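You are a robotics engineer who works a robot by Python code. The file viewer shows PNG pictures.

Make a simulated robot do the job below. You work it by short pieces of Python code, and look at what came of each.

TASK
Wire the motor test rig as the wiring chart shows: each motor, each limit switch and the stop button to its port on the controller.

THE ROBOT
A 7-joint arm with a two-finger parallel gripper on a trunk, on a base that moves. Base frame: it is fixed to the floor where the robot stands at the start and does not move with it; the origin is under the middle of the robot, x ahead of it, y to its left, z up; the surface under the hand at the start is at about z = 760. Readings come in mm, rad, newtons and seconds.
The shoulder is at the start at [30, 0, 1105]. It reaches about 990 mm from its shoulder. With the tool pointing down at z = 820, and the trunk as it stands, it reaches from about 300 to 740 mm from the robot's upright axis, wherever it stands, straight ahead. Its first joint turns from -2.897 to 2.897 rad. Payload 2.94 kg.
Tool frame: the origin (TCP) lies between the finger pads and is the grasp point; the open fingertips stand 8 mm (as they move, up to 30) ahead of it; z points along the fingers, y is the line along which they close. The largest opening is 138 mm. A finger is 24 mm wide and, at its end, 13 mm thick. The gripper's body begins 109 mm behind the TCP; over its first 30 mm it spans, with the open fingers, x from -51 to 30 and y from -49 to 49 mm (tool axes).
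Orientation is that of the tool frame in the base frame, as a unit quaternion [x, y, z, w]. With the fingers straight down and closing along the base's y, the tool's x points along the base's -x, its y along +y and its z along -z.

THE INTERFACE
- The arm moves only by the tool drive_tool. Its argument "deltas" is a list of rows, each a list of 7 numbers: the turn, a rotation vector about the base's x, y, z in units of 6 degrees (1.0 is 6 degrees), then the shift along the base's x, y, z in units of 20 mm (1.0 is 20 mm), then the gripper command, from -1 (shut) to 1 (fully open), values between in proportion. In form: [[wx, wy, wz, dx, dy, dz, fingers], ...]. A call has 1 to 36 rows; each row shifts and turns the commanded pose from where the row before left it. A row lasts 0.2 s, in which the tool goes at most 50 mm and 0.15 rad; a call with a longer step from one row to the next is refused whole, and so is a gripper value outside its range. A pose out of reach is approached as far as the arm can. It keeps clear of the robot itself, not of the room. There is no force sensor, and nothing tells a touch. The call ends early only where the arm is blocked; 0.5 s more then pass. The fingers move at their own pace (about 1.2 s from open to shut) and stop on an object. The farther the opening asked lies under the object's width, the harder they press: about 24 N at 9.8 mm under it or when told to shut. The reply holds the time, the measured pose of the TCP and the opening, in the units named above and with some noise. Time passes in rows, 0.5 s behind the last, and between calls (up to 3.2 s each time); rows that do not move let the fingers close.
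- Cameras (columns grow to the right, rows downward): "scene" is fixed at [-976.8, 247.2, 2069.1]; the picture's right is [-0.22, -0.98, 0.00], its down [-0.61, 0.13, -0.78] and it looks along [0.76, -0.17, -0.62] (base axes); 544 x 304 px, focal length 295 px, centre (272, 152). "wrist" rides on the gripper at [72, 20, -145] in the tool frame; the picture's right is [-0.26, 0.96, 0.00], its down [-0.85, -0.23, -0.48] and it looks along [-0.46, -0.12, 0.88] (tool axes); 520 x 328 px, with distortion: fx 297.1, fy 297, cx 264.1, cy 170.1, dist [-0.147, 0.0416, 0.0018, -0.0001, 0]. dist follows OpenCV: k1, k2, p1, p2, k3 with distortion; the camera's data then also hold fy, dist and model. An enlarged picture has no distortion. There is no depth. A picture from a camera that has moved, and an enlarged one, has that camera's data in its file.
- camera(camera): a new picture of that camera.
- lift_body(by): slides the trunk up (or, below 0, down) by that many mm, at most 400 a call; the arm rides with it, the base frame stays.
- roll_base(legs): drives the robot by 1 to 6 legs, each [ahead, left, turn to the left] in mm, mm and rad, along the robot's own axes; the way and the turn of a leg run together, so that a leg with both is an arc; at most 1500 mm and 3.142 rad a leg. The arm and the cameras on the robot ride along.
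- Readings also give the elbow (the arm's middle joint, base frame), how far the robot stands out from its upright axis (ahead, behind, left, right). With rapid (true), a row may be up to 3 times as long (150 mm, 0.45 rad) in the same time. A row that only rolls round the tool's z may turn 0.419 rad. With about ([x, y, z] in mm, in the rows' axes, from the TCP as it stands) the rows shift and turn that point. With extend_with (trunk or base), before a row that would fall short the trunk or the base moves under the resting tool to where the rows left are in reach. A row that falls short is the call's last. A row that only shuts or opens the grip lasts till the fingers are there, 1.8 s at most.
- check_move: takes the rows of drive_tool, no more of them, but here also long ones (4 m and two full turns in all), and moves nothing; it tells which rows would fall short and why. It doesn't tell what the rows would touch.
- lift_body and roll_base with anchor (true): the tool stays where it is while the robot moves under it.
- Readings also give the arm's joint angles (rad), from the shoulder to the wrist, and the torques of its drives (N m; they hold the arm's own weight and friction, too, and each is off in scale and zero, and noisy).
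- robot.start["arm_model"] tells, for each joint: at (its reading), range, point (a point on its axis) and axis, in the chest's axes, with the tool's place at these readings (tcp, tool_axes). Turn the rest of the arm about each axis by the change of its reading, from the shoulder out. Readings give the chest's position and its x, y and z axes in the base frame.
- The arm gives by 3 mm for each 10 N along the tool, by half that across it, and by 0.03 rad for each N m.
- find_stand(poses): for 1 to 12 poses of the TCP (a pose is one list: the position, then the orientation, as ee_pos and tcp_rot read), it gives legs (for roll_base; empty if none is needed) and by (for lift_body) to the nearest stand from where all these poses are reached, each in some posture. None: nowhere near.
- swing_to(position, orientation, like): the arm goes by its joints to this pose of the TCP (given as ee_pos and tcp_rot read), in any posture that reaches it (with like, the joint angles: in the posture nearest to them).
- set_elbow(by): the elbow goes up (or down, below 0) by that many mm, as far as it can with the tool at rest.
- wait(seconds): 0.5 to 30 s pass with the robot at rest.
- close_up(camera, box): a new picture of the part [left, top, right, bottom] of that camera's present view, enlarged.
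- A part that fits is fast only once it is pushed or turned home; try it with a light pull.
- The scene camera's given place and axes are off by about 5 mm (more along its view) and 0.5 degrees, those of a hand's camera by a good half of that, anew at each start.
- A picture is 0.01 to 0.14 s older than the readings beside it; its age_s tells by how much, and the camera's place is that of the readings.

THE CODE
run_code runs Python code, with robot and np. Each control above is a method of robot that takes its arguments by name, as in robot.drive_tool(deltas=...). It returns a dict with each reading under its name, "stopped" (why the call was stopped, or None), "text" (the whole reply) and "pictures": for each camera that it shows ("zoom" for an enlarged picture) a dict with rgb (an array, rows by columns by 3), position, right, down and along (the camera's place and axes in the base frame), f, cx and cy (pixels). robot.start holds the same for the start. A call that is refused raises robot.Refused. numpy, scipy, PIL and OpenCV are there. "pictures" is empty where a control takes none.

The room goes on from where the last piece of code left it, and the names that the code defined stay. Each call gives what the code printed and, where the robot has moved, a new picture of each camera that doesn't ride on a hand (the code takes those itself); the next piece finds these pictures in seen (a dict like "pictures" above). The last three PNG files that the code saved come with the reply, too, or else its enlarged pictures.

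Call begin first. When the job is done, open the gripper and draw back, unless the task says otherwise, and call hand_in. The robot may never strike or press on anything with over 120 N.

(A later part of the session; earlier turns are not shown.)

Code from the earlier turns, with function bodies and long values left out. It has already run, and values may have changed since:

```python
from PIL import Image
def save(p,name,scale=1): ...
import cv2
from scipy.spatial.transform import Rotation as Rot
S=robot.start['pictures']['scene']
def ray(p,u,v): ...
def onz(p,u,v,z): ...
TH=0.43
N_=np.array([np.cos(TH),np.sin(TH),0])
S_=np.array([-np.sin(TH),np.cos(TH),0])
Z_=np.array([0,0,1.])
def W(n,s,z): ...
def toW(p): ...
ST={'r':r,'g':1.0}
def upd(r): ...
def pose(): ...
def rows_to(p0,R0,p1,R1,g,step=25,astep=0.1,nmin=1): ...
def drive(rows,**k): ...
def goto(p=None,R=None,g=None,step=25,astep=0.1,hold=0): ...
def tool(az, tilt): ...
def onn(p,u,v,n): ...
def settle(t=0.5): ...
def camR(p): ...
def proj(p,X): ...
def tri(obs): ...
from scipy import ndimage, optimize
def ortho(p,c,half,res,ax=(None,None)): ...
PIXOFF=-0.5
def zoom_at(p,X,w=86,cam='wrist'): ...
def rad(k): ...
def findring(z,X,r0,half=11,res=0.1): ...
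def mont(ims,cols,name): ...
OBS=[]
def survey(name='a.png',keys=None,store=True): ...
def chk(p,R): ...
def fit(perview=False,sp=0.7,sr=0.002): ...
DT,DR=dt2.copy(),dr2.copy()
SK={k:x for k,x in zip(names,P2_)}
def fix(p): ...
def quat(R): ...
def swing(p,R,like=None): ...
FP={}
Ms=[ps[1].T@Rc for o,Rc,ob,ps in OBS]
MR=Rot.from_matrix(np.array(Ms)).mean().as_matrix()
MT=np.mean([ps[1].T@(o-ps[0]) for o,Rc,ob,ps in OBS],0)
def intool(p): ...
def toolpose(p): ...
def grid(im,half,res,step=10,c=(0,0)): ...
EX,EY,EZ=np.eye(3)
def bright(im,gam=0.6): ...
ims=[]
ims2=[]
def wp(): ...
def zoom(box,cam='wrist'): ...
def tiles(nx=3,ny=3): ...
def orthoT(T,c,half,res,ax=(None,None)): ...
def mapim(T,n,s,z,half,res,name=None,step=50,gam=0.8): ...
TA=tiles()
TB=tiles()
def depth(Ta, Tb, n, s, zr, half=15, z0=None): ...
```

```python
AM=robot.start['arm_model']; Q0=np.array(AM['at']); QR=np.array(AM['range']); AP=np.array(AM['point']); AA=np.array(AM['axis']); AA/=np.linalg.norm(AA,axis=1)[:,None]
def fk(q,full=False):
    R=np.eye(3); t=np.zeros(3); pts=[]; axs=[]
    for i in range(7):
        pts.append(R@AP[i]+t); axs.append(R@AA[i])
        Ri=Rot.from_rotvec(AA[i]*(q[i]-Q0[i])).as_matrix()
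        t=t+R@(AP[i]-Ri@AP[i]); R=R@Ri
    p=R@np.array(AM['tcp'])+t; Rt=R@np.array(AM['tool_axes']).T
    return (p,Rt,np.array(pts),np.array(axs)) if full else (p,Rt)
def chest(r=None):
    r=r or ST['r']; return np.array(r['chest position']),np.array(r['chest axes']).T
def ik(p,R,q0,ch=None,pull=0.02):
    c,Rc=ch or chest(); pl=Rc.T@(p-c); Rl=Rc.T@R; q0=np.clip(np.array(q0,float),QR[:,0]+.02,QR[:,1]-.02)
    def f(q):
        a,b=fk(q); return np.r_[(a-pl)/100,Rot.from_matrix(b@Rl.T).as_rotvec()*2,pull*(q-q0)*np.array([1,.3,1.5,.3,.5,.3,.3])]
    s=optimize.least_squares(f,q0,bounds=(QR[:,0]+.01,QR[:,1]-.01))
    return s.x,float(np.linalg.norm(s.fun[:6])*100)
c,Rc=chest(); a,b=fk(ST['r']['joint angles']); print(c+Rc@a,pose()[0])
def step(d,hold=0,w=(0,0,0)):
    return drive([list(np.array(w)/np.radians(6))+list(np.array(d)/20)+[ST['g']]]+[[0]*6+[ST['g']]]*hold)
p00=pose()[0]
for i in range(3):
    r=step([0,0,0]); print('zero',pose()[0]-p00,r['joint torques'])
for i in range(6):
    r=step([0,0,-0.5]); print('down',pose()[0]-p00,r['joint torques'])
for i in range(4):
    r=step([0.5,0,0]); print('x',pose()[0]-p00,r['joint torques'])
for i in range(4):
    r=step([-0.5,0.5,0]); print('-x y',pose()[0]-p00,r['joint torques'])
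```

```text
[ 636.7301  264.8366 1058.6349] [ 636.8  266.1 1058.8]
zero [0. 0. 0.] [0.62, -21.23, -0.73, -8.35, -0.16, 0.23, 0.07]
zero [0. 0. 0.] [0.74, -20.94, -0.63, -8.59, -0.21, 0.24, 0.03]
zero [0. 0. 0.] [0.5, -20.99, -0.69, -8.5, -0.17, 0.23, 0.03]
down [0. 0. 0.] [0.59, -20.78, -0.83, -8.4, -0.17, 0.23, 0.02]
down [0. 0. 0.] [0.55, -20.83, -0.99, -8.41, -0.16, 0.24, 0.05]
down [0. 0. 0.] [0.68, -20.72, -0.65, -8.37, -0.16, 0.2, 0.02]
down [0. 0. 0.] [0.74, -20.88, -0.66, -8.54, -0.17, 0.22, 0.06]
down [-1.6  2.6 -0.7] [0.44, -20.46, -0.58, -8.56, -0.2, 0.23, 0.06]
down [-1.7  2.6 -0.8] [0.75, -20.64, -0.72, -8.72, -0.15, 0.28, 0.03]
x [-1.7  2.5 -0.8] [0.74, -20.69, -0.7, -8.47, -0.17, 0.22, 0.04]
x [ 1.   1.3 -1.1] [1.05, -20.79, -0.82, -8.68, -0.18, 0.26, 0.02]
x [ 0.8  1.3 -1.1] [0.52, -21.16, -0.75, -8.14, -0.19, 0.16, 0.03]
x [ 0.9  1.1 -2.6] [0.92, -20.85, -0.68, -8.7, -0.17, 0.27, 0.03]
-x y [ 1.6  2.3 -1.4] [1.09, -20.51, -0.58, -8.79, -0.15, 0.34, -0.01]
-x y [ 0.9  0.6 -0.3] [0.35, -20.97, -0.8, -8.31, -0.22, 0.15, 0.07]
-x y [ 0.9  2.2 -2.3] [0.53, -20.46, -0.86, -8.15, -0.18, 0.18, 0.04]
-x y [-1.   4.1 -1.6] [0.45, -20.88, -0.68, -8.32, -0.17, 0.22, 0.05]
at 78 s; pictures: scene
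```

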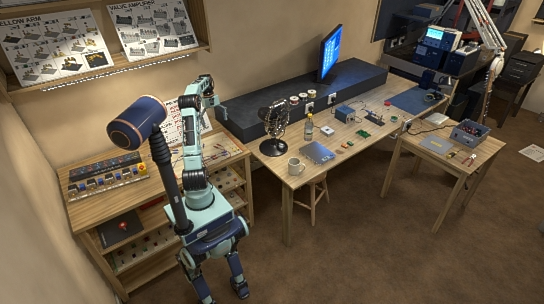

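```python
def basepos():
    x,y,h=ST['r']['robot x, y, heading']; w=toW([x,y,0]); return w[0],w[1],h-TH
def base_to(n,s,h=0.0,**k):
    bn,bs,bh=basepos(); d=np.array([n-bn,s-bs]); c,sn=np.cos(bh),np.sin(bh)
    legs=[[float(c*d[0]+sn*d[1]),float(-sn*d[0]+c*d[1]),0.0]]
    if abs(h-bh)>0.03: legs.append([0,0,float(h-bh)])
    upd(robot.roll_base(legs=legs,**k)); settle(1.0); print('base',np.round(basepos(),3))
goto(W(660,323,1080),tool(0,0)); base_to(245,480)
def pnp(keys,p=None,name=None,thr=30,prior=True):
    p=p or wp(); obs=[]; ims=[]
    for k in keys:
        u,v=proj(p,SK[k])[0]
        if not(15<u<505 and 12<v<300) or (SK[k]-p['position'])@p['along']<50: continue
        z=zoom_at(p,SK[k]); Y,mx,im,r=findring(z,SK[k],rad(k),half=12,res=0.1)
        cv2.putText(im,'%s %.0f'%(k,mx),(3,14),0,0.5,(255,255,0),1); ims.append(im)
        c=(Y-z['position'])@camR(z)
        if mx>thr: obs.append((k,c[:2]/c[2]))
    if name and ims: mont(ims,6,name)
    o,Rc=p['position'],camR(p)
    def res(x):
        R2=Rot.from_rotvec(x[3:]).as_matrix()@Rc; out=[]
        for k,xy in obs:
            c=(SK[k]-o-x[:3])@R2; out+=list((c[:2]/c[2]-xy)*c[2]/0.05)
        return np.r_[out,x[:3]/1.5,x[3:]/0.003]
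    s=optimize.least_squares(res,np.zeros(6),x_scale=[1,1,1,.003,.003,.003],loss='soft_l1',f_scale=2)
    o2=o+s.x[:3]; R2=Rot.from_rotvec(s.x[3:]).as_matrix()@Rc
    Rt=R2@(MR@Rot.from_rotvec(DR).as_matrix()).T; pt=o2-Rt@(MT+MR@DT)
    return pt,Rt,{k:round(float(np.linalg.norm(s.fun[2*i:2*i+2])*0.05),2) for i,(k,_) in enumerate(obs)}
goto(W(800,640,960),tool(10,40)); settle(1); print(ST['r']['text'])
K6=['sS','mE','sE','C','3','2','mW']
a0=pnp(K6,name='a.png'); p00=pose()[0]; print(a0,p00)
for d in [[0,0,0]]+[[0,0,-.5]]*5+[[.5,0,0]]*4+[[0,.5,0]]*4+[[0,-.5,0]]*4:
    step(d); a=pnp(K6); print(d,'read',(pose()[0]-p00).round(1),'true',(a[0]-a0[0]).round(2),(Rot.from_matrix(a[1]@a0[1].T).as_rotvec()*1000).round(1),ST['r']['joint angles'])
```

```text
base [242.581 483.599  -0.001]
t: 87.4
ee_pos: [460.2, 913.4, 959.6]
tcp_rot: [-0.279, 0.898, 0.099, 0.327]
gripper_width: 138.1
joint angles: [-0.77, 0.356, -0.483, 2.21, -0.396, -0.082, 0.606]
joint torques: [0.77, -13.42, -0.96, -6.86, 0.02, -0.98, 0.03]
elbow: [117.7, 689.0, 1431.4]
trunk travel left (down, up): [-325.0, 129.0]
robot x, y, heading: [18.9, 540.7, 0.429]
stands out: [584.0, 283.0, 297.0, 283.0]
chest position: [22.1, 541.0, 1104.4]
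chest axes: [[0.9082, 0.4186, 0.0], [-0.4186, 0.9082, 0.0], [0.0, 0.0, 1.0]]
(array([461.2148, 913.325 , 959.5132]), array([[-0.6307, -0.566 ,  0.5309],
       [-0.4358,  0.8244,  0.3611],
       [-0.642 , -0.0036, -0.7667]]), {'sS': 0.03, 'mE': 0.01, 'sE': 0.05, 'C': 0.06, '3': 0.02, '2': 0.05, 'mW': 0.03}) [460.2 913.4 959.6]
[0, 0, 0] read [0. 0. 0.] true [-0.06 -0.01 -0.02] [ 0.1 -0.2  0. ] [-0.77, 0.356, -0.483, 2.21, -0.396, -0.08, 0.606]
[0, 0, -0.5] read [ 0.7  0.9 -1.2] true [ 0.22  0.93 -1.05] [-0.4  0.1 -0.1] [-0.771, 0.361, -0.483, 2.208, -0.394, -0.082, 0.607]
[0, 0, -0.5] read [ 0.6  0.8 -1.1] true [ 0.13  1.01 -0.91] [-0.1 -0.4 -0.2] [-0.771, 0.361, -0.483, 2.208, -0.394, -0.082, 0.607]
[0, 0, -0.5] read [ 0.6  0.8 -1.1] true [ 0.18  1.   -1.01] [ 0.1 -0.  -0.1] [-0.771, 0.361, -0.483, 2.208, -0.394, -0.082, 0.607]
[0, 0, -0.5] read [-0.1  0.9 -2.1] true [ 0.29  1.05 -1.66] [ 0.4 -0.7 -0. ] [-0.771, 0.365, -0.483, 2.208, -0.393, -0.086, 0.607]
[0, 0, -0.5] read [-0.2  0.8 -2.1] true [ 0.2   0.96 -2.09] [-0.2 -0.1 -0.2] [-0.771, 0.365, -0.485, 2.208, -0.393, -0.086, 0.607]
[0.5, 0, 0] read [ 0.2  1.  -3.9] true [ 0.3   1.01 -2.59] [ 0.4 -0.4  0.1] [-0.771, 0.367, -0.485, 2.208, -0.393, -0.089, 0.607]
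[0.5, 0, 0] read [ 0.1  0.9 -3.9] true [ 0.21  0.91 -3.18] [ 0.3 -0.1 -0.3] [-0.773, 0.367, -0.485, 2.208, -0.393, -0.089, 0.607]
[0.5, 0, 0] read [ 0.2 -0.3 -2.8] true [ 0.68  0.91 -3.11] [ 0.2 -0.7  0.1] [-0.766, 0.367, -0.48, 2.206, -0.394, -0.089, 0.607]
[0.5, 0, 0] read [ 0.2 -0.3 -2.8] true [ 1.05  0.84 -3.12] [0.2 0.  0.5] [-0.766, 0.367, -0.48, 2.206, -0.394, -0.089, 0.607]
[0, 0.5, 0] read [ 2.1  1.3 -3.4] true [ 1.37  1.22 -3.07] [ 0.1 -0.4 -0.1] [-0.766, 0.368, -0.48, 2.204, -0.394, -0.087, 0.607]
[0, 0.5, 0] read [ 2.1  1.3 -3.3] true [ 1.34  1.76 -3.18] [ 0.1 -0.1 -0.2] [-0.766, 0.368, -0.48, 2.204, -0.394, -0.087, 0.607]
[0, 0.5, 0] read [ 1.8  2.4 -2.6] true [ 1.41  2.76 -1.9 ] [-0.3 -0.3  0.3] [-0.766, 0.368, -0.478, 2.201, -0.394, -0.082, 0.607]
[0, 0.5, 0] read [ 1.8  2.3 -2.5] true [ 1.57  2.8  -2.17] [-0.2 -0.2 -0.5] [-0.766, 0.368, -0.478, 2.201, -0.393, -0.082, 0.607]
[0, -0.5, 0] read [ 4.   2.2 -3.5] true [ 1.48  2.68 -2.95] [-0.  -0.1 -0.1] [-0.766, 0.37, -0.478, 2.201, -0.393, -0.086, 0.607]
[0, -0.5, 0] read [ 1.9 -0.4 -3.2] true [ 1.3   2.03 -3.34] [-0.1  0.2 -0. ] [-0.766, 0.37, -0.48, 2.204, -0.393, -0.087, 0.607]
[0, -0.5, 0] read [ 1.6 -0.2 -2.7] true [ 1.18  1.05 -3.36] [-0.1 -0.2  0. ] [-0.766, 0.368, -0.48, 2.206, -0.393, -0.089, 0.606]
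[0, -0.5, 0] read [ 3.1 -0.9 -2.4] true [ 0.95  0.08 -3.32] [0.  0.1 0. ] [-0.766, 0.367, -0.482, 2.21, -0.394, -0.091, 0.606]
at 95 s; pictures: scene, a.png
```

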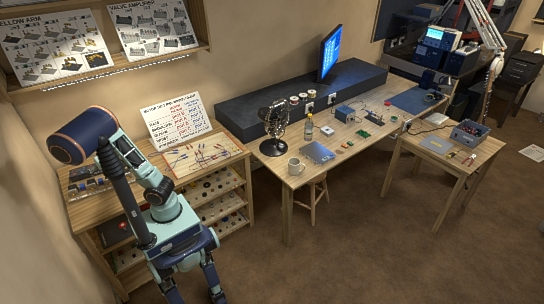

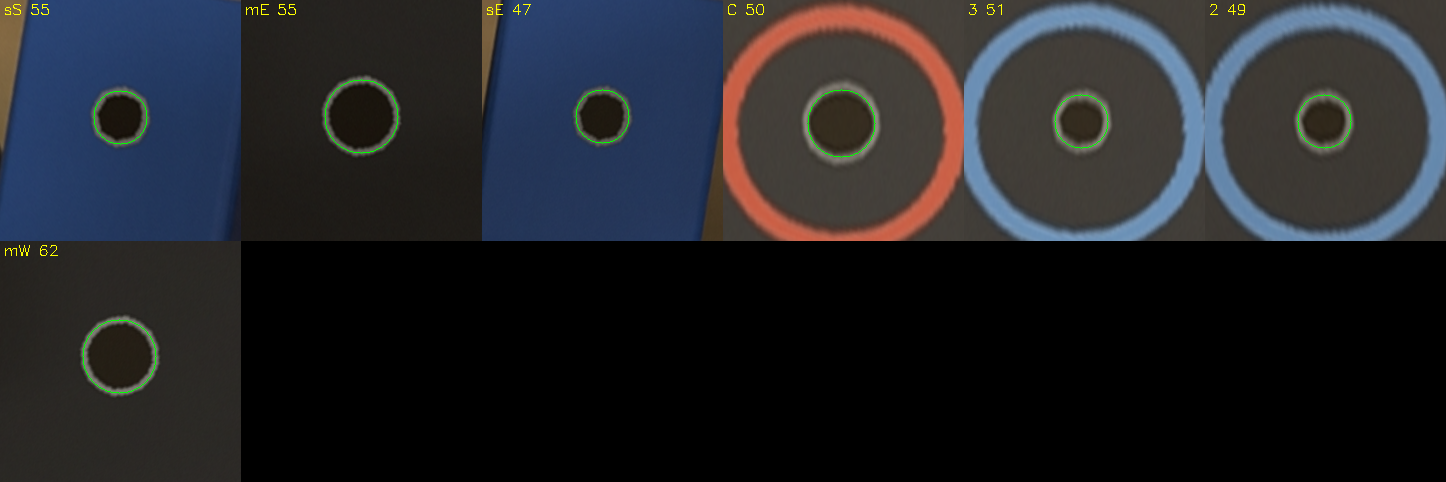

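```python
CMD={}
def sync(): CMD['p'],CMD['R']=pose()
def cmd(): return CMD['p'].copy(),CMD['R'].copy()
def path(ps,g=None,step=25,astep=0.1,hold=0,about=None,check=True,free=True):
    """ps: list of (p,R); about: tool point kept on the straight line"""
    if g is not None: ST['g']=g
    p0,R0=cmd(); rows=[]; ab=np.zeros(3) if about is None else np.array(about,float)
    for p,R in ps:
        p=p0 if p is None else np.array(p,float); R=R0 if R is None else R
        w=Rot.from_matrix(R@R0.T).as_rotvec(); a0=p0+R0@ab; a1=p+R@ab
        n=int(max(1,np.ceil(np.linalg.norm(p-p0)/step),np.ceil(np.linalg.norm(w)/astep))); pp=p0
        for i in range(1,n+1):
            Ri=Rot.from_rotvec(w*i/n).as_matrix()@R0; pi=a0+(a1-a0)*i/n-Ri@ab
            rows.append(list(w/n/np.radians(6))+list((pi-pp)/20)+[ST['g']]); pp=pi
        p0,R0=p,R
    rows+=[[0]*6+[ST['g']]]*hold
    if check and len(rows)>2:
        rr=rows
        while len(rr)>36: rr=[list(Rot.from_matrix(Rot.from_rotvec(np.array(b[:3])*np.radians(6)).as_matrix()@Rot.from_rotvec(np.array(a[:3])*np.radians(6)).as_matrix()).as_rotvec()/np.radians(6))+list(np.array(a[3:6])+np.array(b[3:6]))+[a[6]] for a,b in zip(rr[::2],rr[1::2]+[[0]*7])]
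        c=robot.check_move(deltas=[[float(x) for x in q] for q in rr])
        if not c['text'].startswith('every row'): raise RuntimeError(c['text'])
    r=drive(rows); CMD['p'],CMD['R']=p0,R0
    p1,R1=pose(); e=p1-p0; ew=Rot.from_matrix(R1@R0.T).as_rotvec()
    if r['stopped'] or np.linalg.norm(e)>(6 if free else 15) or np.linalg.norm(ew)>0.04:
        sync(); raise RuntimeError('off by %s %s: %s'%(e,ew,r['text']))
    return e
def goto(p=None,R=None,**k): return path([(p,R)],**k)
def rel(d,**k): return goto(CMD['p']+np.array(d,float),**k)
def gw(w): return float(np.clip(w/69.0-1,-1,1))
def grip(w):
    ST['g']=gw(w); drive([[0]*6+[ST['g']]]); return ST['r']['gripper_width']
_swing=swing
def swing(p,R,like=None):
    r=_swing(p,R,like); settle(0.5); CMD['p'],CMD['R']=np.array(p,float),R
    e=pose()[0]-p
    if np.linalg.norm(e)>5: print('swing off',e); sync()
    return r
_base_to=base_to
def base_to(*a,**k): _base_to(*a,**k); sync()
def J(): return np.array(ST['r']['joint angles'])
def info(): 
    p,R=pose(); print('tcp',toW(p).round(1),'w',ST['r']['gripper_width'],'q',J(),'tau',ST['r']['joint torques'],'elbow',toW(ST['r']['elbow']).round())
def chest_at(n,s,z=1104,h=0): return W(n,s,z),Rot.from_rotvec([0,0,TH+h]).as_matrix()
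def postures(p,R,ch=None):
    out=[]
    c,Rc=ch or chest(); l=Rc.T@(p-R[:,2]*272-c); a=-np.arctan2(l[1],l[0])
    for q5,q6 in ((0,1),(1.5,1),(-1.5,1),(1.5,-1),(-1.5,-1),(0,-1)):
        for q7 in (-2,0,2):
            q,e=ik(p,R,[a,0.5,0,1.6,q5,q6,q7],ch,0.004)
            if e<1 and abs(q[2])<0.9 and not any(np.abs(q-o).max()<0.5 for o in out): out.append(q)
    return out
sync()
goto(W(660,483,1080),tool(0,0)); base_to(245,330)
for q in postures(W(720,-25,920),tool(202,-45)): print(q.round(2))
info()
```

```text
base [252.968 326.574   0.002]
[ 0.96  0.68 -0.08  1.78 -1.99 -0.93 -2.24]
[1.04 0.68 0.03 1.78 1.09 0.88 0.93]
tcp [ 664.3  328.6 1079.1] w 138.1 q [ 0.072  0.049  0.079  1.941 -0.005  1.15   0.012] tau [0.54, -11.0, 0.49, -8.41, 0.0, -0.03, 0.02] elbow [ 328.  326. 1462.]
at 100 s; pictures: scene
```

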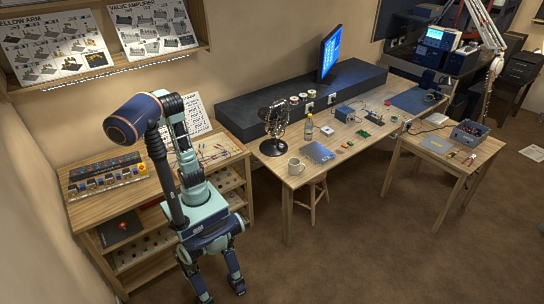

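```python
path([(W(680,150,1060),tool(-80,0)),(W(700,20,1020),tool(-158,-15)),(W(725,-20,930),tool(-158,-45))],g=gw(17)); settle(); info()
p=wp(); save(p,'a.png',2)
z=zoom_at(p,W(740,-28,837),130); save(z,'b.png',2)
mapim([p,z],740,-28,837,(50,40),0.1,'c.png',step=10);
```

```text
tcp [726.1 -19.1 929.7] w 16.8 q [ 0.887  0.663 -0.148  1.789  1.182  0.96   0.909] tau [0.43, -19.78, 0.36, -6.6, 0.77, 0.76, 0.03] elbow [ 429.  131. 1367.]
at 108 s; pictures: scene, a.png, b.png, c.png
```

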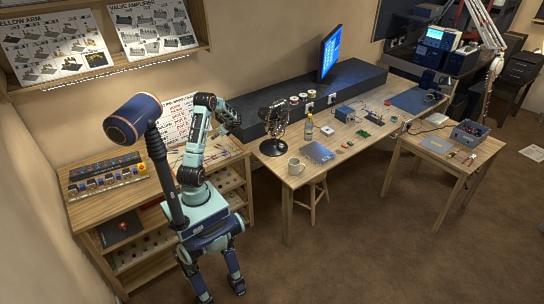

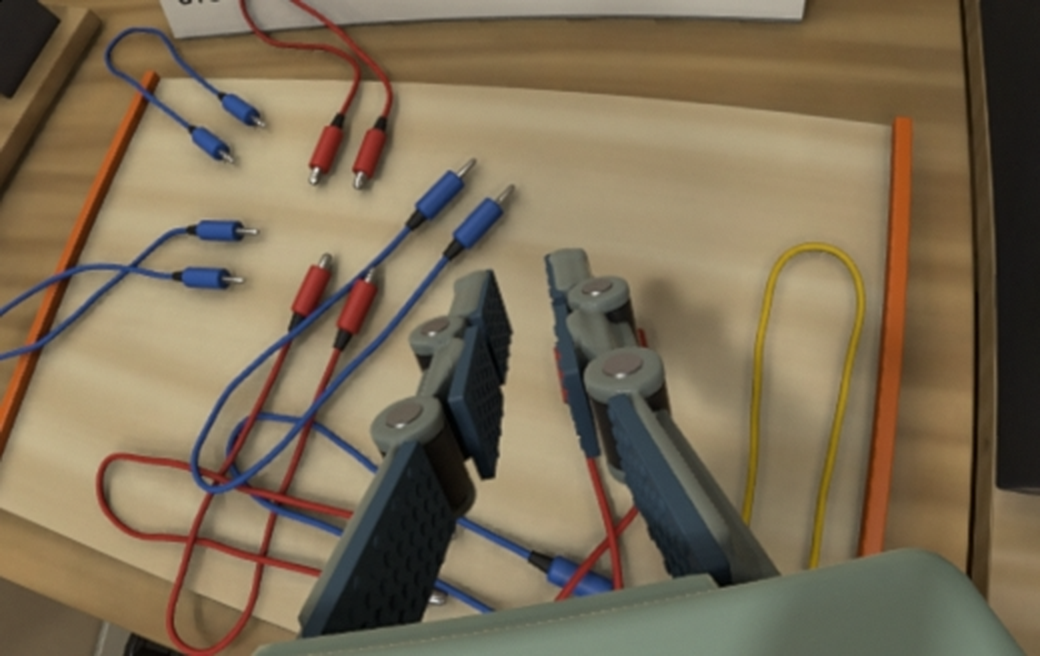

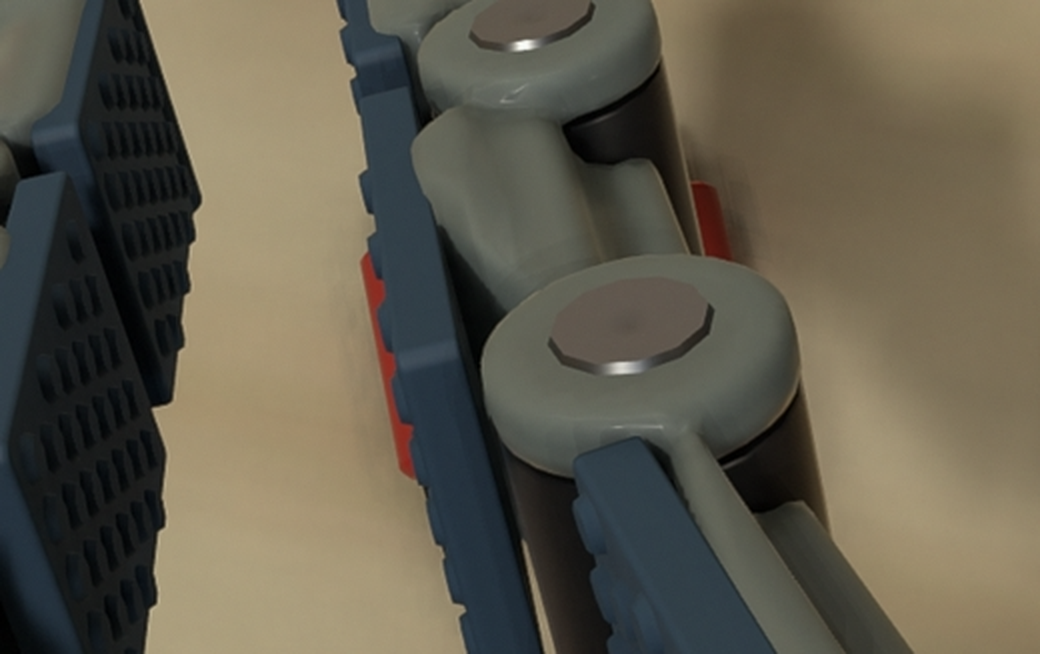

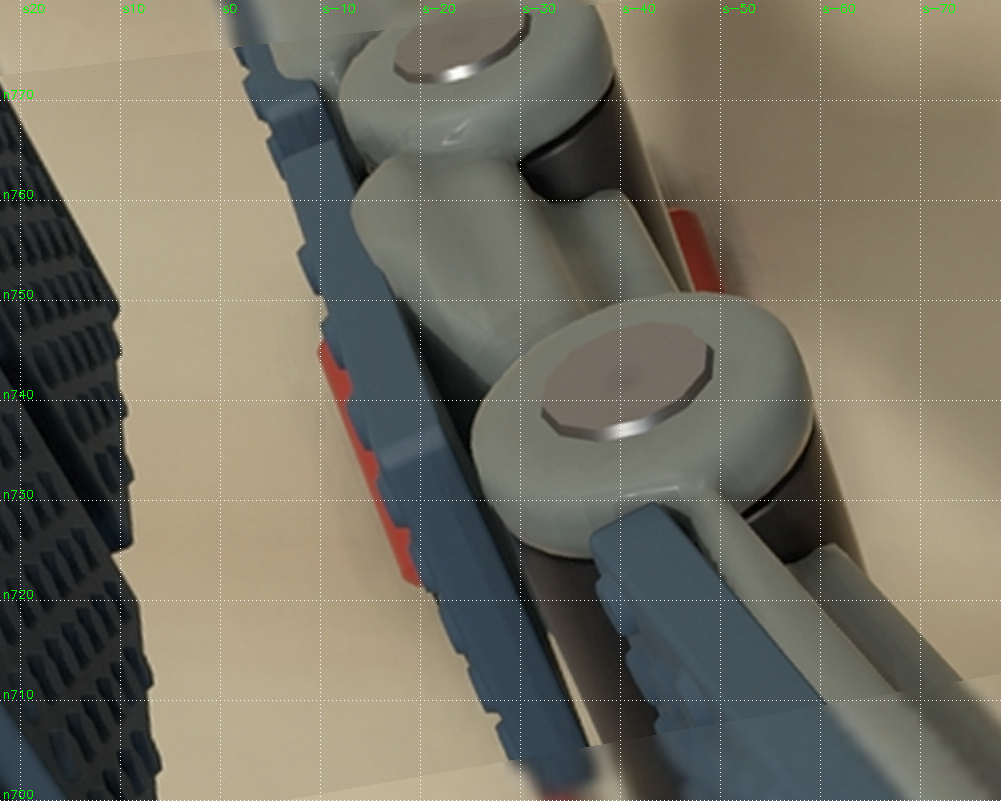

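```python
def hdir(a): a=TH+np.radians(a); return np.array([np.cos(a),np.sin(a),0])
def cscore(im,col):
    f=im.astype(np.float32)+2; r,g,b=f[...,0],f[...,1],f[...,2]
    if col=='r': return (r-np.maximum(g,b))/r-0.52
    if col=='b': return (b-r)/b-0.45
    if col=='y': return np.minimum((np.minimum(r,g)-b)/np.minimum(r,g)-0.62,(g/r-0.6))
def findplug(T,X,e1,e2,col,res=0.1,half=(34,18)):
    """ortho on plane through X spanned by e1 (toward pin), e2; returns centre, axis, L, D, image"""
    im=orthoT(T,X,half,res,(e1,e2)); sc=cscore(cv2.GaussianBlur(im,(0,0),1.2),col)
    m=((sc>0)&(im.max(2)>18)).astype(np.uint8)
    m=cv2.morphologyEx(m,cv2.MORPH_CLOSE,cv2.getStructuringElement(cv2.MORPH_ELLIPSE,(9,9)))
    m=ndimage.binary_fill_holes(m).astype(np.uint8)
    m2=cv2.morphologyEx(m,cv2.MORPH_OPEN,cv2.getStructuringElement(cv2.MORPH_ELLIPSE,(51,51)))
    lab,n=ndimage.label(m2); H,Wd=m.shape
    if n==0: return None,None,0,0,im
    cs=ndimage.center_of_mass(m2,lab,range(1,n+1)); k=int(np.argmin([np.hypot(c[0]-H/2,(c[1]-Wd/2)*.6) for c in cs]))+1
    yy,xx=np.nonzero(lab==k); pts=np.stack([xx,yy],1)*res-np.array(half)
    c=pts.mean(0); w,v=np.linalg.eigh(np.cov(pts.T)); a=v[:,1]*np.sign(v[0,1])
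    for it in range(2):
        b=np.array([-a[1],a[0]]); u=(pts-c)@a; t=(pts-c)@b
        us=np.arange(-8,8.1,0.5); lo=[t[np.abs(u-x)<.25].min() for x in us]; hi=[t[np.abs(u-x)<.25].max() for x in us]
        mid=(np.array(lo)+np.array(hi))/2; sl,ic=np.polyfit(us,mid,1); D=float(np.median(np.array(hi)-np.array(lo)))
        c=c+b*ic; a=a+b*sl; a/=np.linalg.norm(a)
    b=np.array([-a[1],a[0]]); u=(pts-c)@a; t=(pts-c)@b; sel=np.abs(t)<D*.4
    u0,u1=u[sel].min(),u[sel].max(); c=c+a*(u0+u1)/2; L=u1-u0
    box=np.array([c+a*i*L/2+b*j*D/2 for i,j in((1,1),(1,-1),(-1,-1),(-1,1))])
    im=bright(im,0.75); cv2.polylines(im,[((box+half)/res).round().astype(np.int32)],True,(0,255,0),1)
    cv2.putText(im,'L%.1f D%.2f'%(L,D),(3,14),0,0.5,(255,255,0),1)
    return X+c[0]*e1+c[1]*e2,a[0]*e1+a[1]*e2,L,D,im
def azof(d): w=toW(d); return float(np.degrees(np.arctan2(w[1],w[0])))
def lookplug(X,az,col,name='b.png',wz=100):
    p=wp(); z=zoom_at(p,X,wz); e1=hdir(az); e2=np.cross(e1,Z_)
    c,a,L,D,im=findplug([p,z],X,e1,e2,col)
    if name: Image.fromarray(im).save(name)
    if c is not None: print('plug',toW(c).round(1),'az %.1f L %.1f D %.2f'%(azof(a),L,D))
    return c,a,L,D,z,im
TIPZ=29.0
def gpoint(al,r):
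    a=np.radians(al); up=np.array([np.sin(a),0,-np.cos(a)])
    return np.array([-12,0.3,TIPZ])+up*r
def grasp_pose(c,az,al=45,r=6,back=6.5):
    R=tool(az+180,-al); return c-hdir(az)*back-R@gpoint(al,r),R
pg,Rg=grasp_pose(W(734,-18,837),22)
goto(pg-hdir(22)*35+Z_*35,Rg); settle(); info()
c,a,L,D,z,im=lookplug(W(734,-18,837),22,'r'); save(z,'a.png',2)
```

```text
tcp [685.3 -36.3 893.6] w 16.8 q [ 0.969  0.728 -0.157  1.81   1.199  0.983  0.778] tau [0.49, -19.66, 0.32, -6.32, 0.73, 0.88, 0.06] elbow [ 423.  103. 1351.]
plug [736.5 -17.  837. ] az 17.3 L 27.5 D 10.97
at 109 s; pictures: scene, b.png, a.png
```

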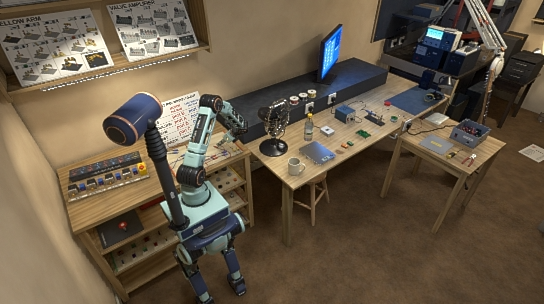

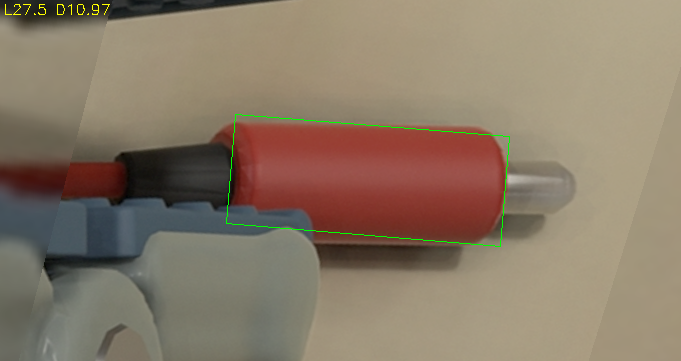

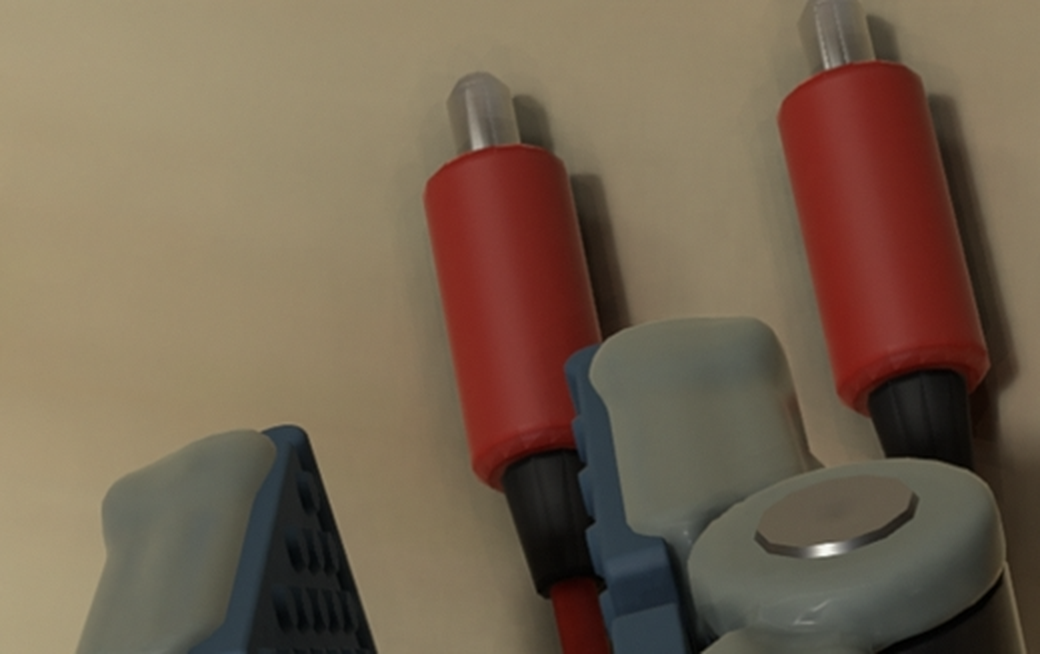

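```python
goto(pg-hdir(22)*45+Z_*28,Rg); settle()
c,a,L,D,z,im=lookplug(W(735,-18,837),22,'r')
pg,Rg=grasp_pose(c,azof(a)); az=azof(a)
path([(pg+Z_*22-a*8,Rg),(pg+Z_*12,Rg)],step=8); settle(); info()
c2,a2,L,D,z,im=lookplug(c,az,'r',name='c.png'); save(z,'a.png',2)
def intoolpt(X,p):
    pt,Rt=toolpose(p); return Rt.T@(X-pt)
print(intoolpt(c2,z))
```

```text
plug [738.4 -17.9 837. ] az 21.0 L 27.7 D 11.00
tcp [720.2 -24.  871.9] w 16.8 q [ 0.925  0.775 -0.115  1.798  1.274  0.902  0.766] tau [0.7, -20.28, 0.67, -5.86, 0.67, 0.95, 0.0] elbow [ 443.  105. 1338.]
plug [736.3 -17.8 837. ] az 18.9 L 26.9 D 10.42
[-13.5045   0.1721  36.0855]
at 114 s; pictures: scene, b.png, c.png, a.png
```

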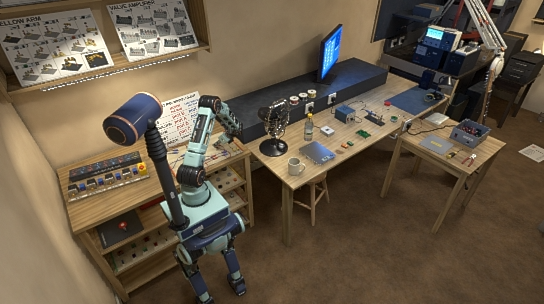

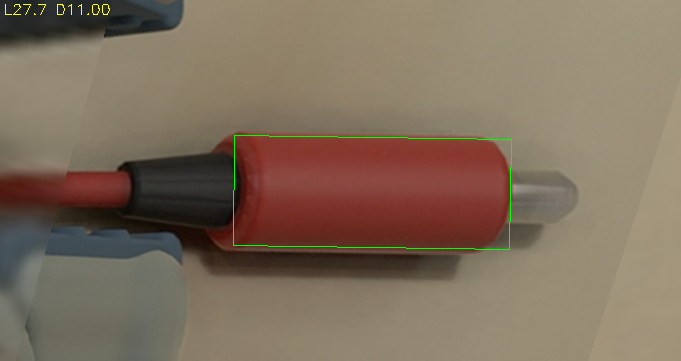

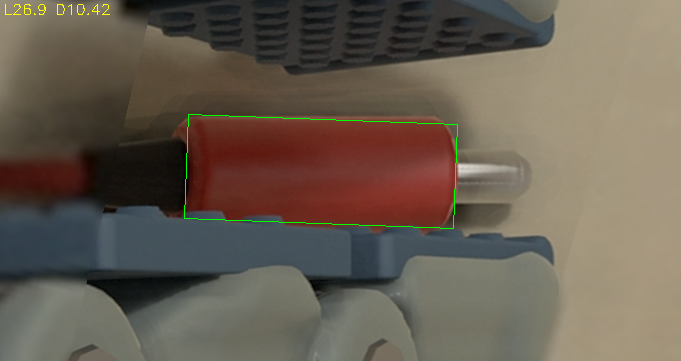

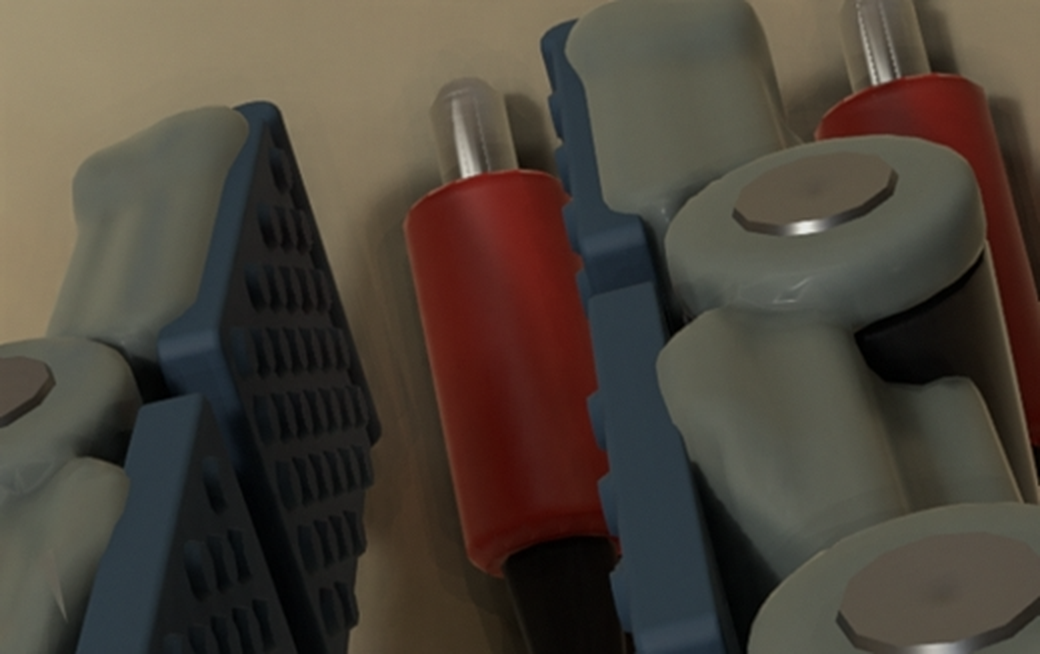

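```python
def cscore(im,col):
    f=im.astype(np.float32)+2; r,g,b=f[...,0],f[...,1],f[...,2]
    if col=='r': return np.minimum((r-np.maximum(g,b))/r-0.40, 0.17-(g-b)/r)
    if col=='b': return (b-r)/b-0.40
    if col=='y': return np.minimum((np.minimum(r,g)-b)/np.minimum(r,g)-0.62,(g/r-0.6))
def jac():
    c,Rc=chest(); p,R,pts,axs=fk(J(),True); return (Rc@np.cross(axs,p-pts).T)/1000   # 3x7, m
def tau(n=1):
    t=[np.array(ST['r']['joint torques'])]
    for i in range(n-1): settle(0.5); t.append(np.array(ST['r']['joint torques']))
    return np.mean(t,0)
def force(t,t0):
    Jv=jac(); wts=1/np.array([.5,.6,.4,.4,.08,.08,.08])
    return -np.linalg.lstsq((Jv.T)*wts[:,None],(t-t0)*wts,rcond=None)[0]
def forcez(t,t0):
    j=jac()[2]; wts=1/np.array([.5,.6,.4,.4,.08,.08,.08]); return -float((j*wts)@((t-t0)*wts)/((j*wts)@(j*wts)))
rel([0,0,-3]); t0=tau(2)
for i in range(12):
    rel([0,0,-1]); t=tau(2); f=forcez(t,t0)
    print('h %.1f'%(CMD['p'][2]-pg[2]),'read %.1f'%(pose()[0][2]-pg[2]),t.round(2),'Fz %.1f'%f,force(t,t0).round(1))
    if f>2.5: break
c2,a2,L,D,z,im=lookplug(c,az,'r',name='c.png'); save(z,'a.png',2); print(intoolpt(c2,z))
```

```text
h 8.0 read 7.9 [  0.52 -19.64   0.55  -6.04   0.68   0.94   0.04] Fz 0.2 [-0.2 -0.3  0.4]
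h 7.0 read 6.0 [  0.44 -19.79   0.6   -6.09   0.68   0.96   0.03] Fz 0.1 [-0.1 -0.3  0.3]
h 6.0 read 5.3 [  0.69 -19.78   0.72  -5.75   0.72   0.9    0.02] Fz 0.2 [-0.3 -0.3  0.6]
h 5.0 read 4.6 [  0.58 -19.76   0.64  -6.12   0.67   0.96   0.03] Fz 0.1 [-0.1 -0.2  0.3]
h 4.0 read 4.4 [  0.72 -19.7    0.68  -5.92   0.69   1.01   0.01] Fz -0.1 [ 0.  -0.3  0.1]
h 3.0 read 2.4 [  0.6  -19.66   0.66  -5.79   0.7    0.9    0.03] Fz 0.3 [-0.3 -0.3  0.7]
h 2.0 read 2.3 [  0.34 -19.66   0.76  -5.98   0.66   0.94   0.08] Fz 0.2 [-0.3 -0.5  0.8]
h 1.0 read 2.3 [  0.68 -19.84   0.6   -5.86   0.68   0.95   0.04] Fz 0.1 [ 0.  -0.2  0.3]
h 0.0 read -0.2 [  0.69 -20.01   0.72  -5.95   0.65   0.98   0.04] Fz 0.0 [ 0.2 -0.2  0.1]
h -1.0 read -2.3 [  0.71 -19.81   0.74  -5.84   0.68   0.94   0.03] Fz 0.2 [-0.1 -0.3  0.4]
h -2.0 read -2.3 [  0.71 -19.98   0.7   -5.86   0.64   0.97   0.04] Fz 0.1 [ 0.2 -0.2  0.2]
h -3.0 read -2.6 [  0.98 -18.77   0.5   -5.53   0.51   0.71   0.  ] Fz 1.8 [ 0.1 -0.1  1.9]
plug [736.5 -16.7 837. ] az 21.2 L 27.2 D 11.60
[-2.8721  0.9664 27.1505]
at 127 s; pictures: scene, c.png, a.png
```

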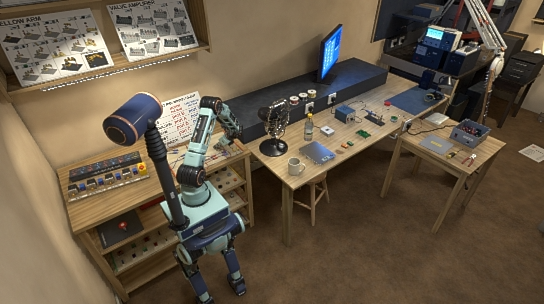

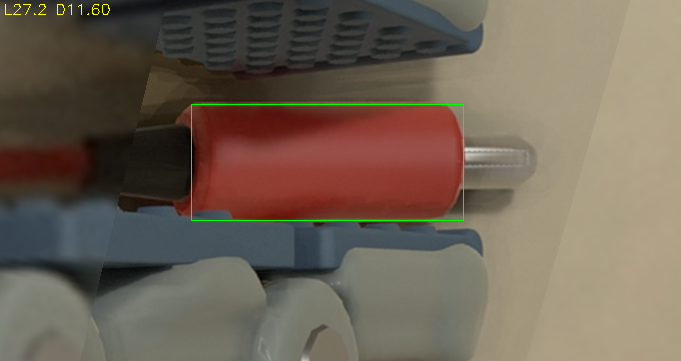

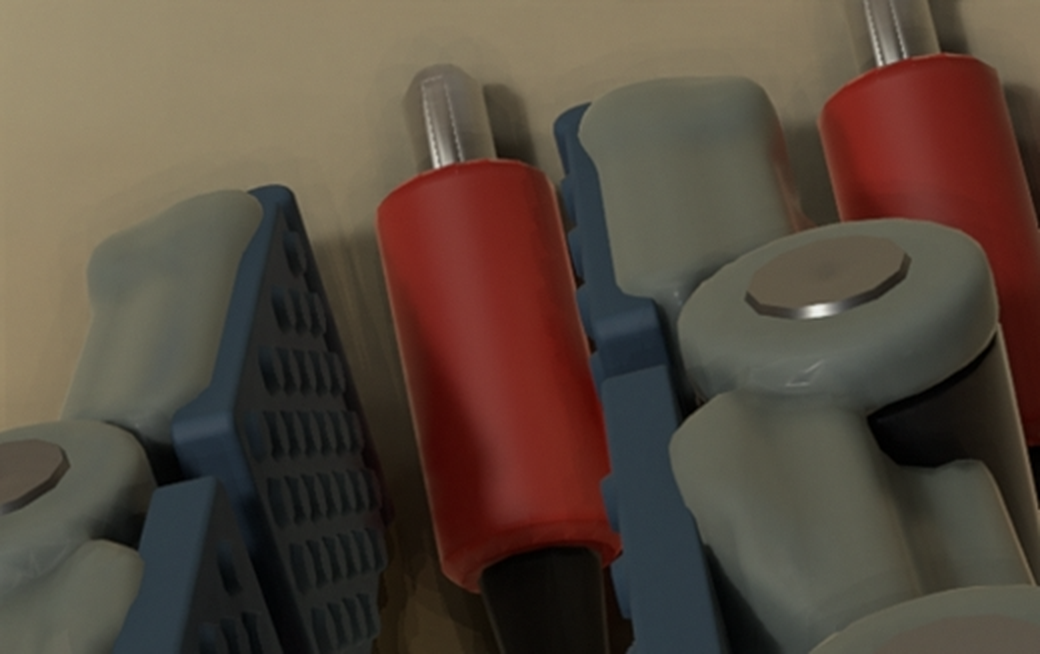

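```python
GB=[205,75,305,138]
def gripview(): return zoom(GB)
z0=gripview()
print(grip(0)); settle(); info(); z1=gripview()
rel([0,0,30],step=8); settle(); info(); z2=gripview()
PD=np.array([1,0,1])/2**.5; UP=np.array([1,0,-1])/2**.5
ims=[]
for z in (z0,z1,z2):
    c,a,L,D,im=findplug([intool(z)],np.array([-3.5,0,28.]),PD,EY,'r'); print(c,a,L,D); ims.append(im)
mont(ims,2,'a.png'); save(z2,'b.png',2); save(wp(),'c.png',2)
```

```text
12.2
tcp [720.4 -24.5 857. ] w 12.2 q [ 0.934  0.808 -0.106  1.791  1.292  0.894  0.737] tau [0.1, -18.27, 0.43, -4.27, 0.12, 0.87, 0.07] elbow [ 445.   97. 1329.]
tcp [720.2 -23.7 884.5] w 12.2 q [ 0.92   0.747 -0.124  1.798  1.251  0.916  0.801] tau [0.81, -19.63, 0.37, -5.91, 0.72, 0.88, 0.03] elbow [ 437.  108. 1343.]
None None 0 0
None None 0 0
None None 0 0
at 130 s; pictures: scene, a.png, b.png, c.png
```

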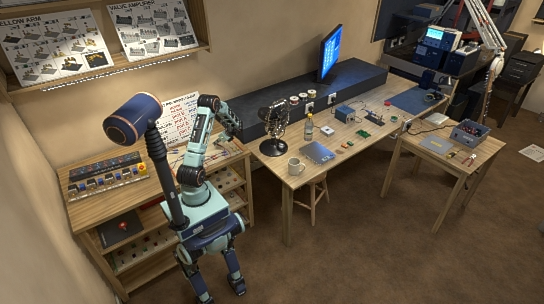

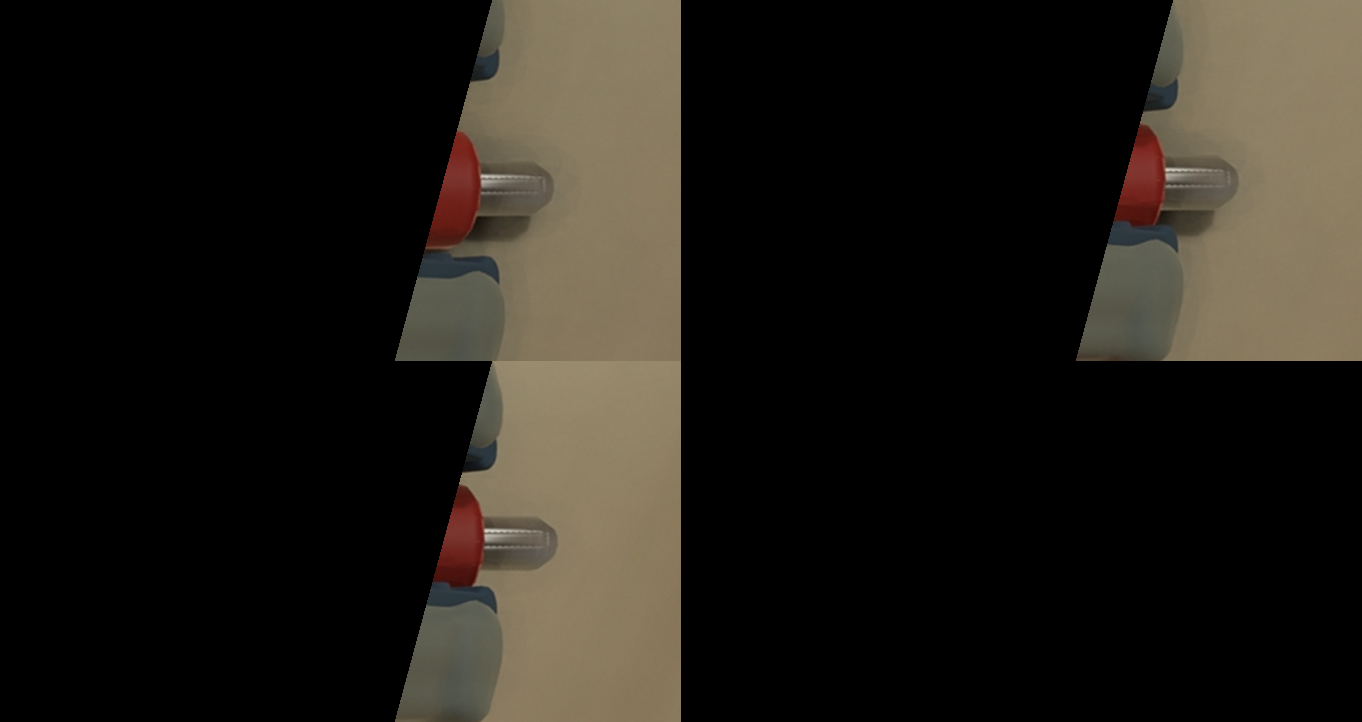

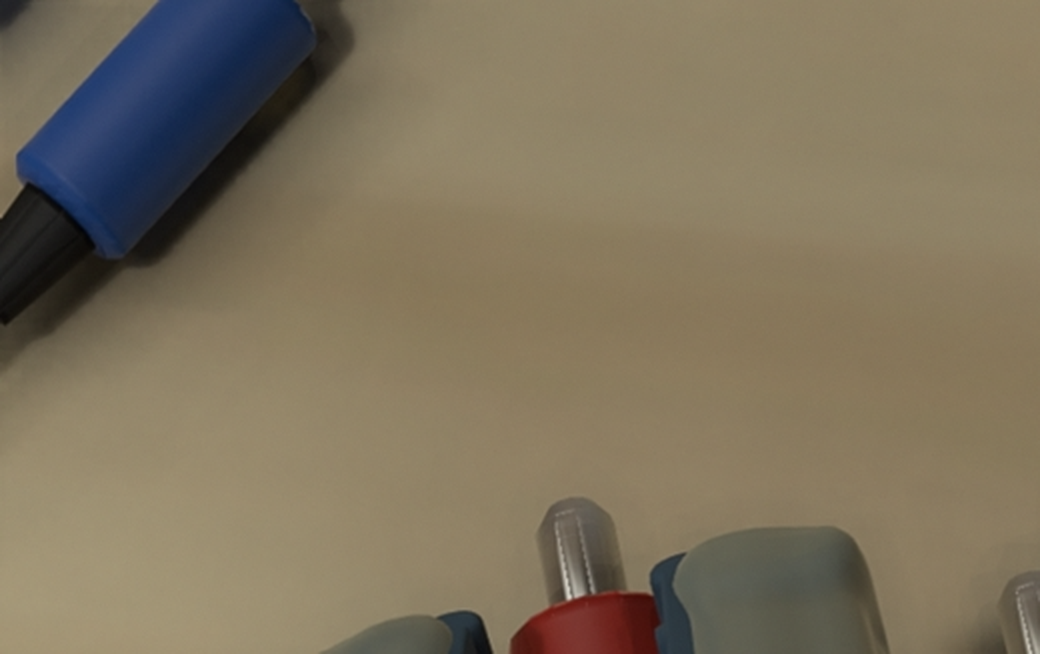

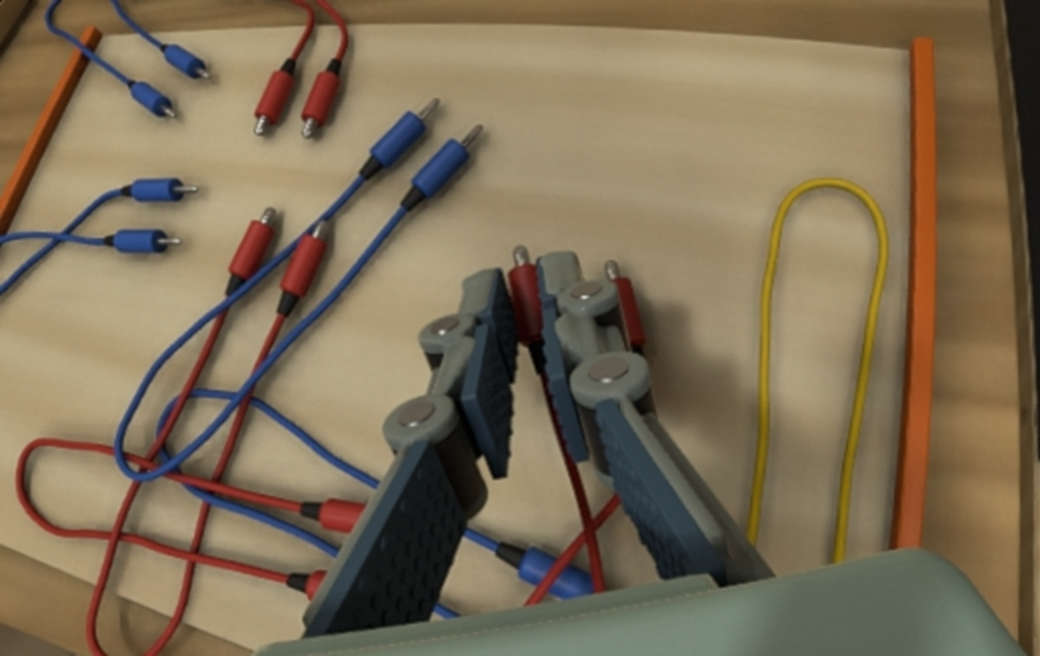

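```python
GB=[208,112,316,180]
def sceneat(X,w=120):
    u,v=proj(S,X)[0]; h=w*304/544; l=np.clip(u-w/2,0,544-w); t=np.clip(v-h/2,0,304-h)
    return zoom([l,t,l+w,t+h],'scene')
zA=gripview(); c,a,L,D,im=findplug([intool(zA)],np.array([-3.5,0,28.]),PD,EY,'r'); print(c,a,L,D); Image.fromarray(im).save('a.png')
ims=[]
for h in (960,1040,1120):
    goto(W(700,-25,h),step=15); settle(); ims+=[sceneat(W(680,-30,950),160)['rgb'],wp()['rgb']]
mont(ims,2,'b.png'); info()
```

```text
[-3.0803 -1.0461 28.4197] [0.7069 0.0214 0.7069] 27.272986040634617 8.802260106776345
tcp [ 700.   -24.4 1118.6] w 12.2 q [ 0.86   0.353 -0.241  1.674  0.951  1.208  1.3  ] tau [0.5, -16.29, 0.31, -8.39, 1.14, 0.32, 0.05] elbow [ 374.  202. 1429.]
at 137 s; pictures: scene, a.png, b.png
```

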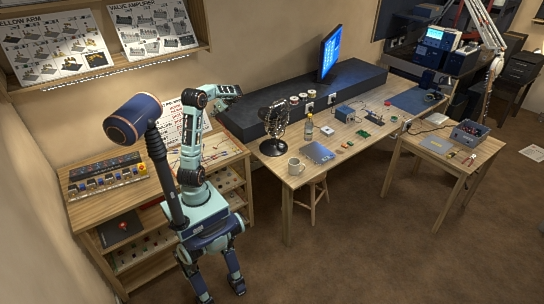

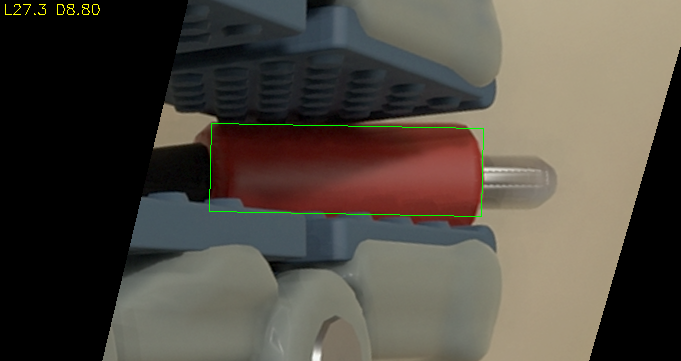

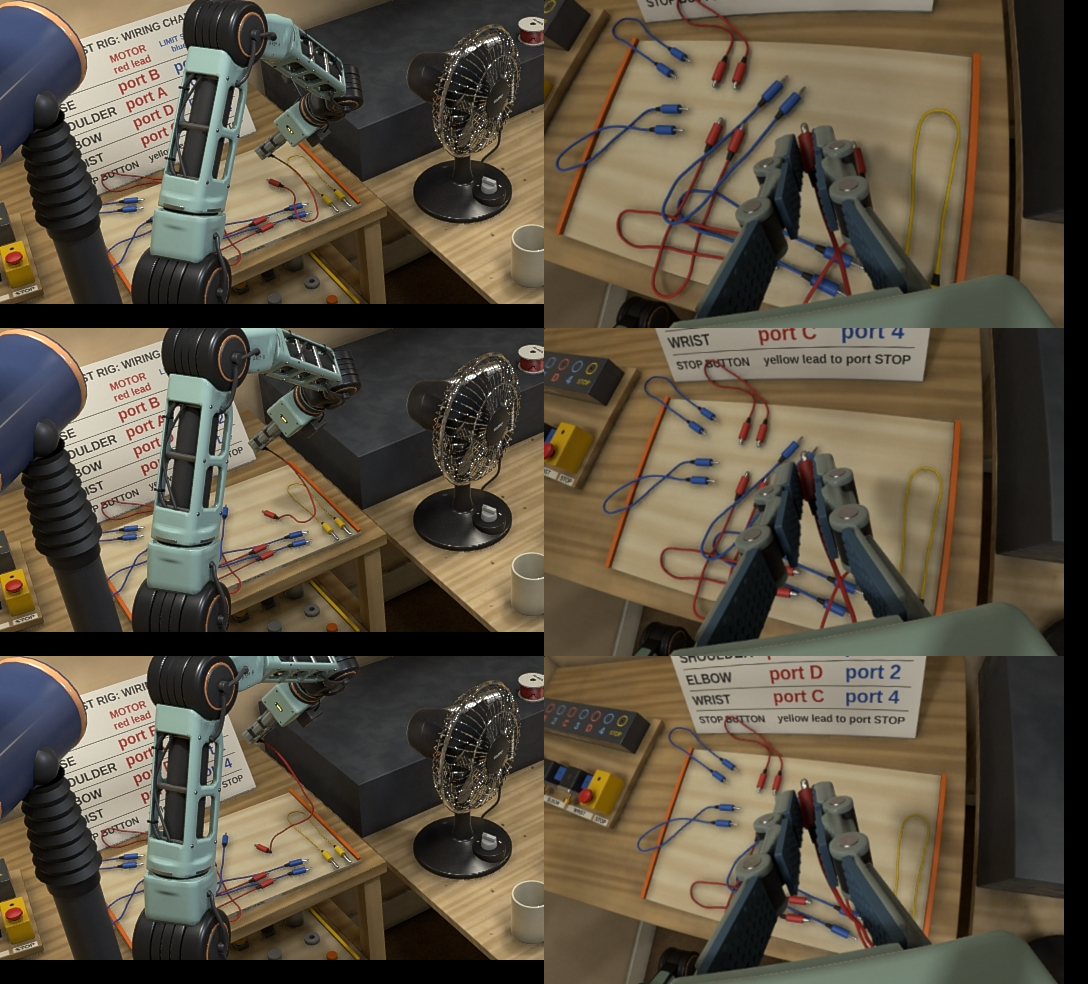

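```python
ims=[]
for h in (1170,1230):
    goto(W(700,-25,h),step=15); settle(1); ims+=[sceneat(W(680,-30,1020),180)['rgb'],wp()['rgb']]
mont(ims,2,'b.png'); info()
z=sceneat(W(680,-30,1020),130); save(z,'a.png',2)
```

```text
tcp [ 698.7  -24.6 1229.9] w 12.2 q [ 0.848  0.29  -0.265  1.442  0.876  1.4    1.532] tau [0.4, -15.62, 0.1, -9.23, 1.27, 0.03, 0.03] elbow [ 360.  217. 1442.]
at 146 s; pictures: scene, b.png, a.png
```

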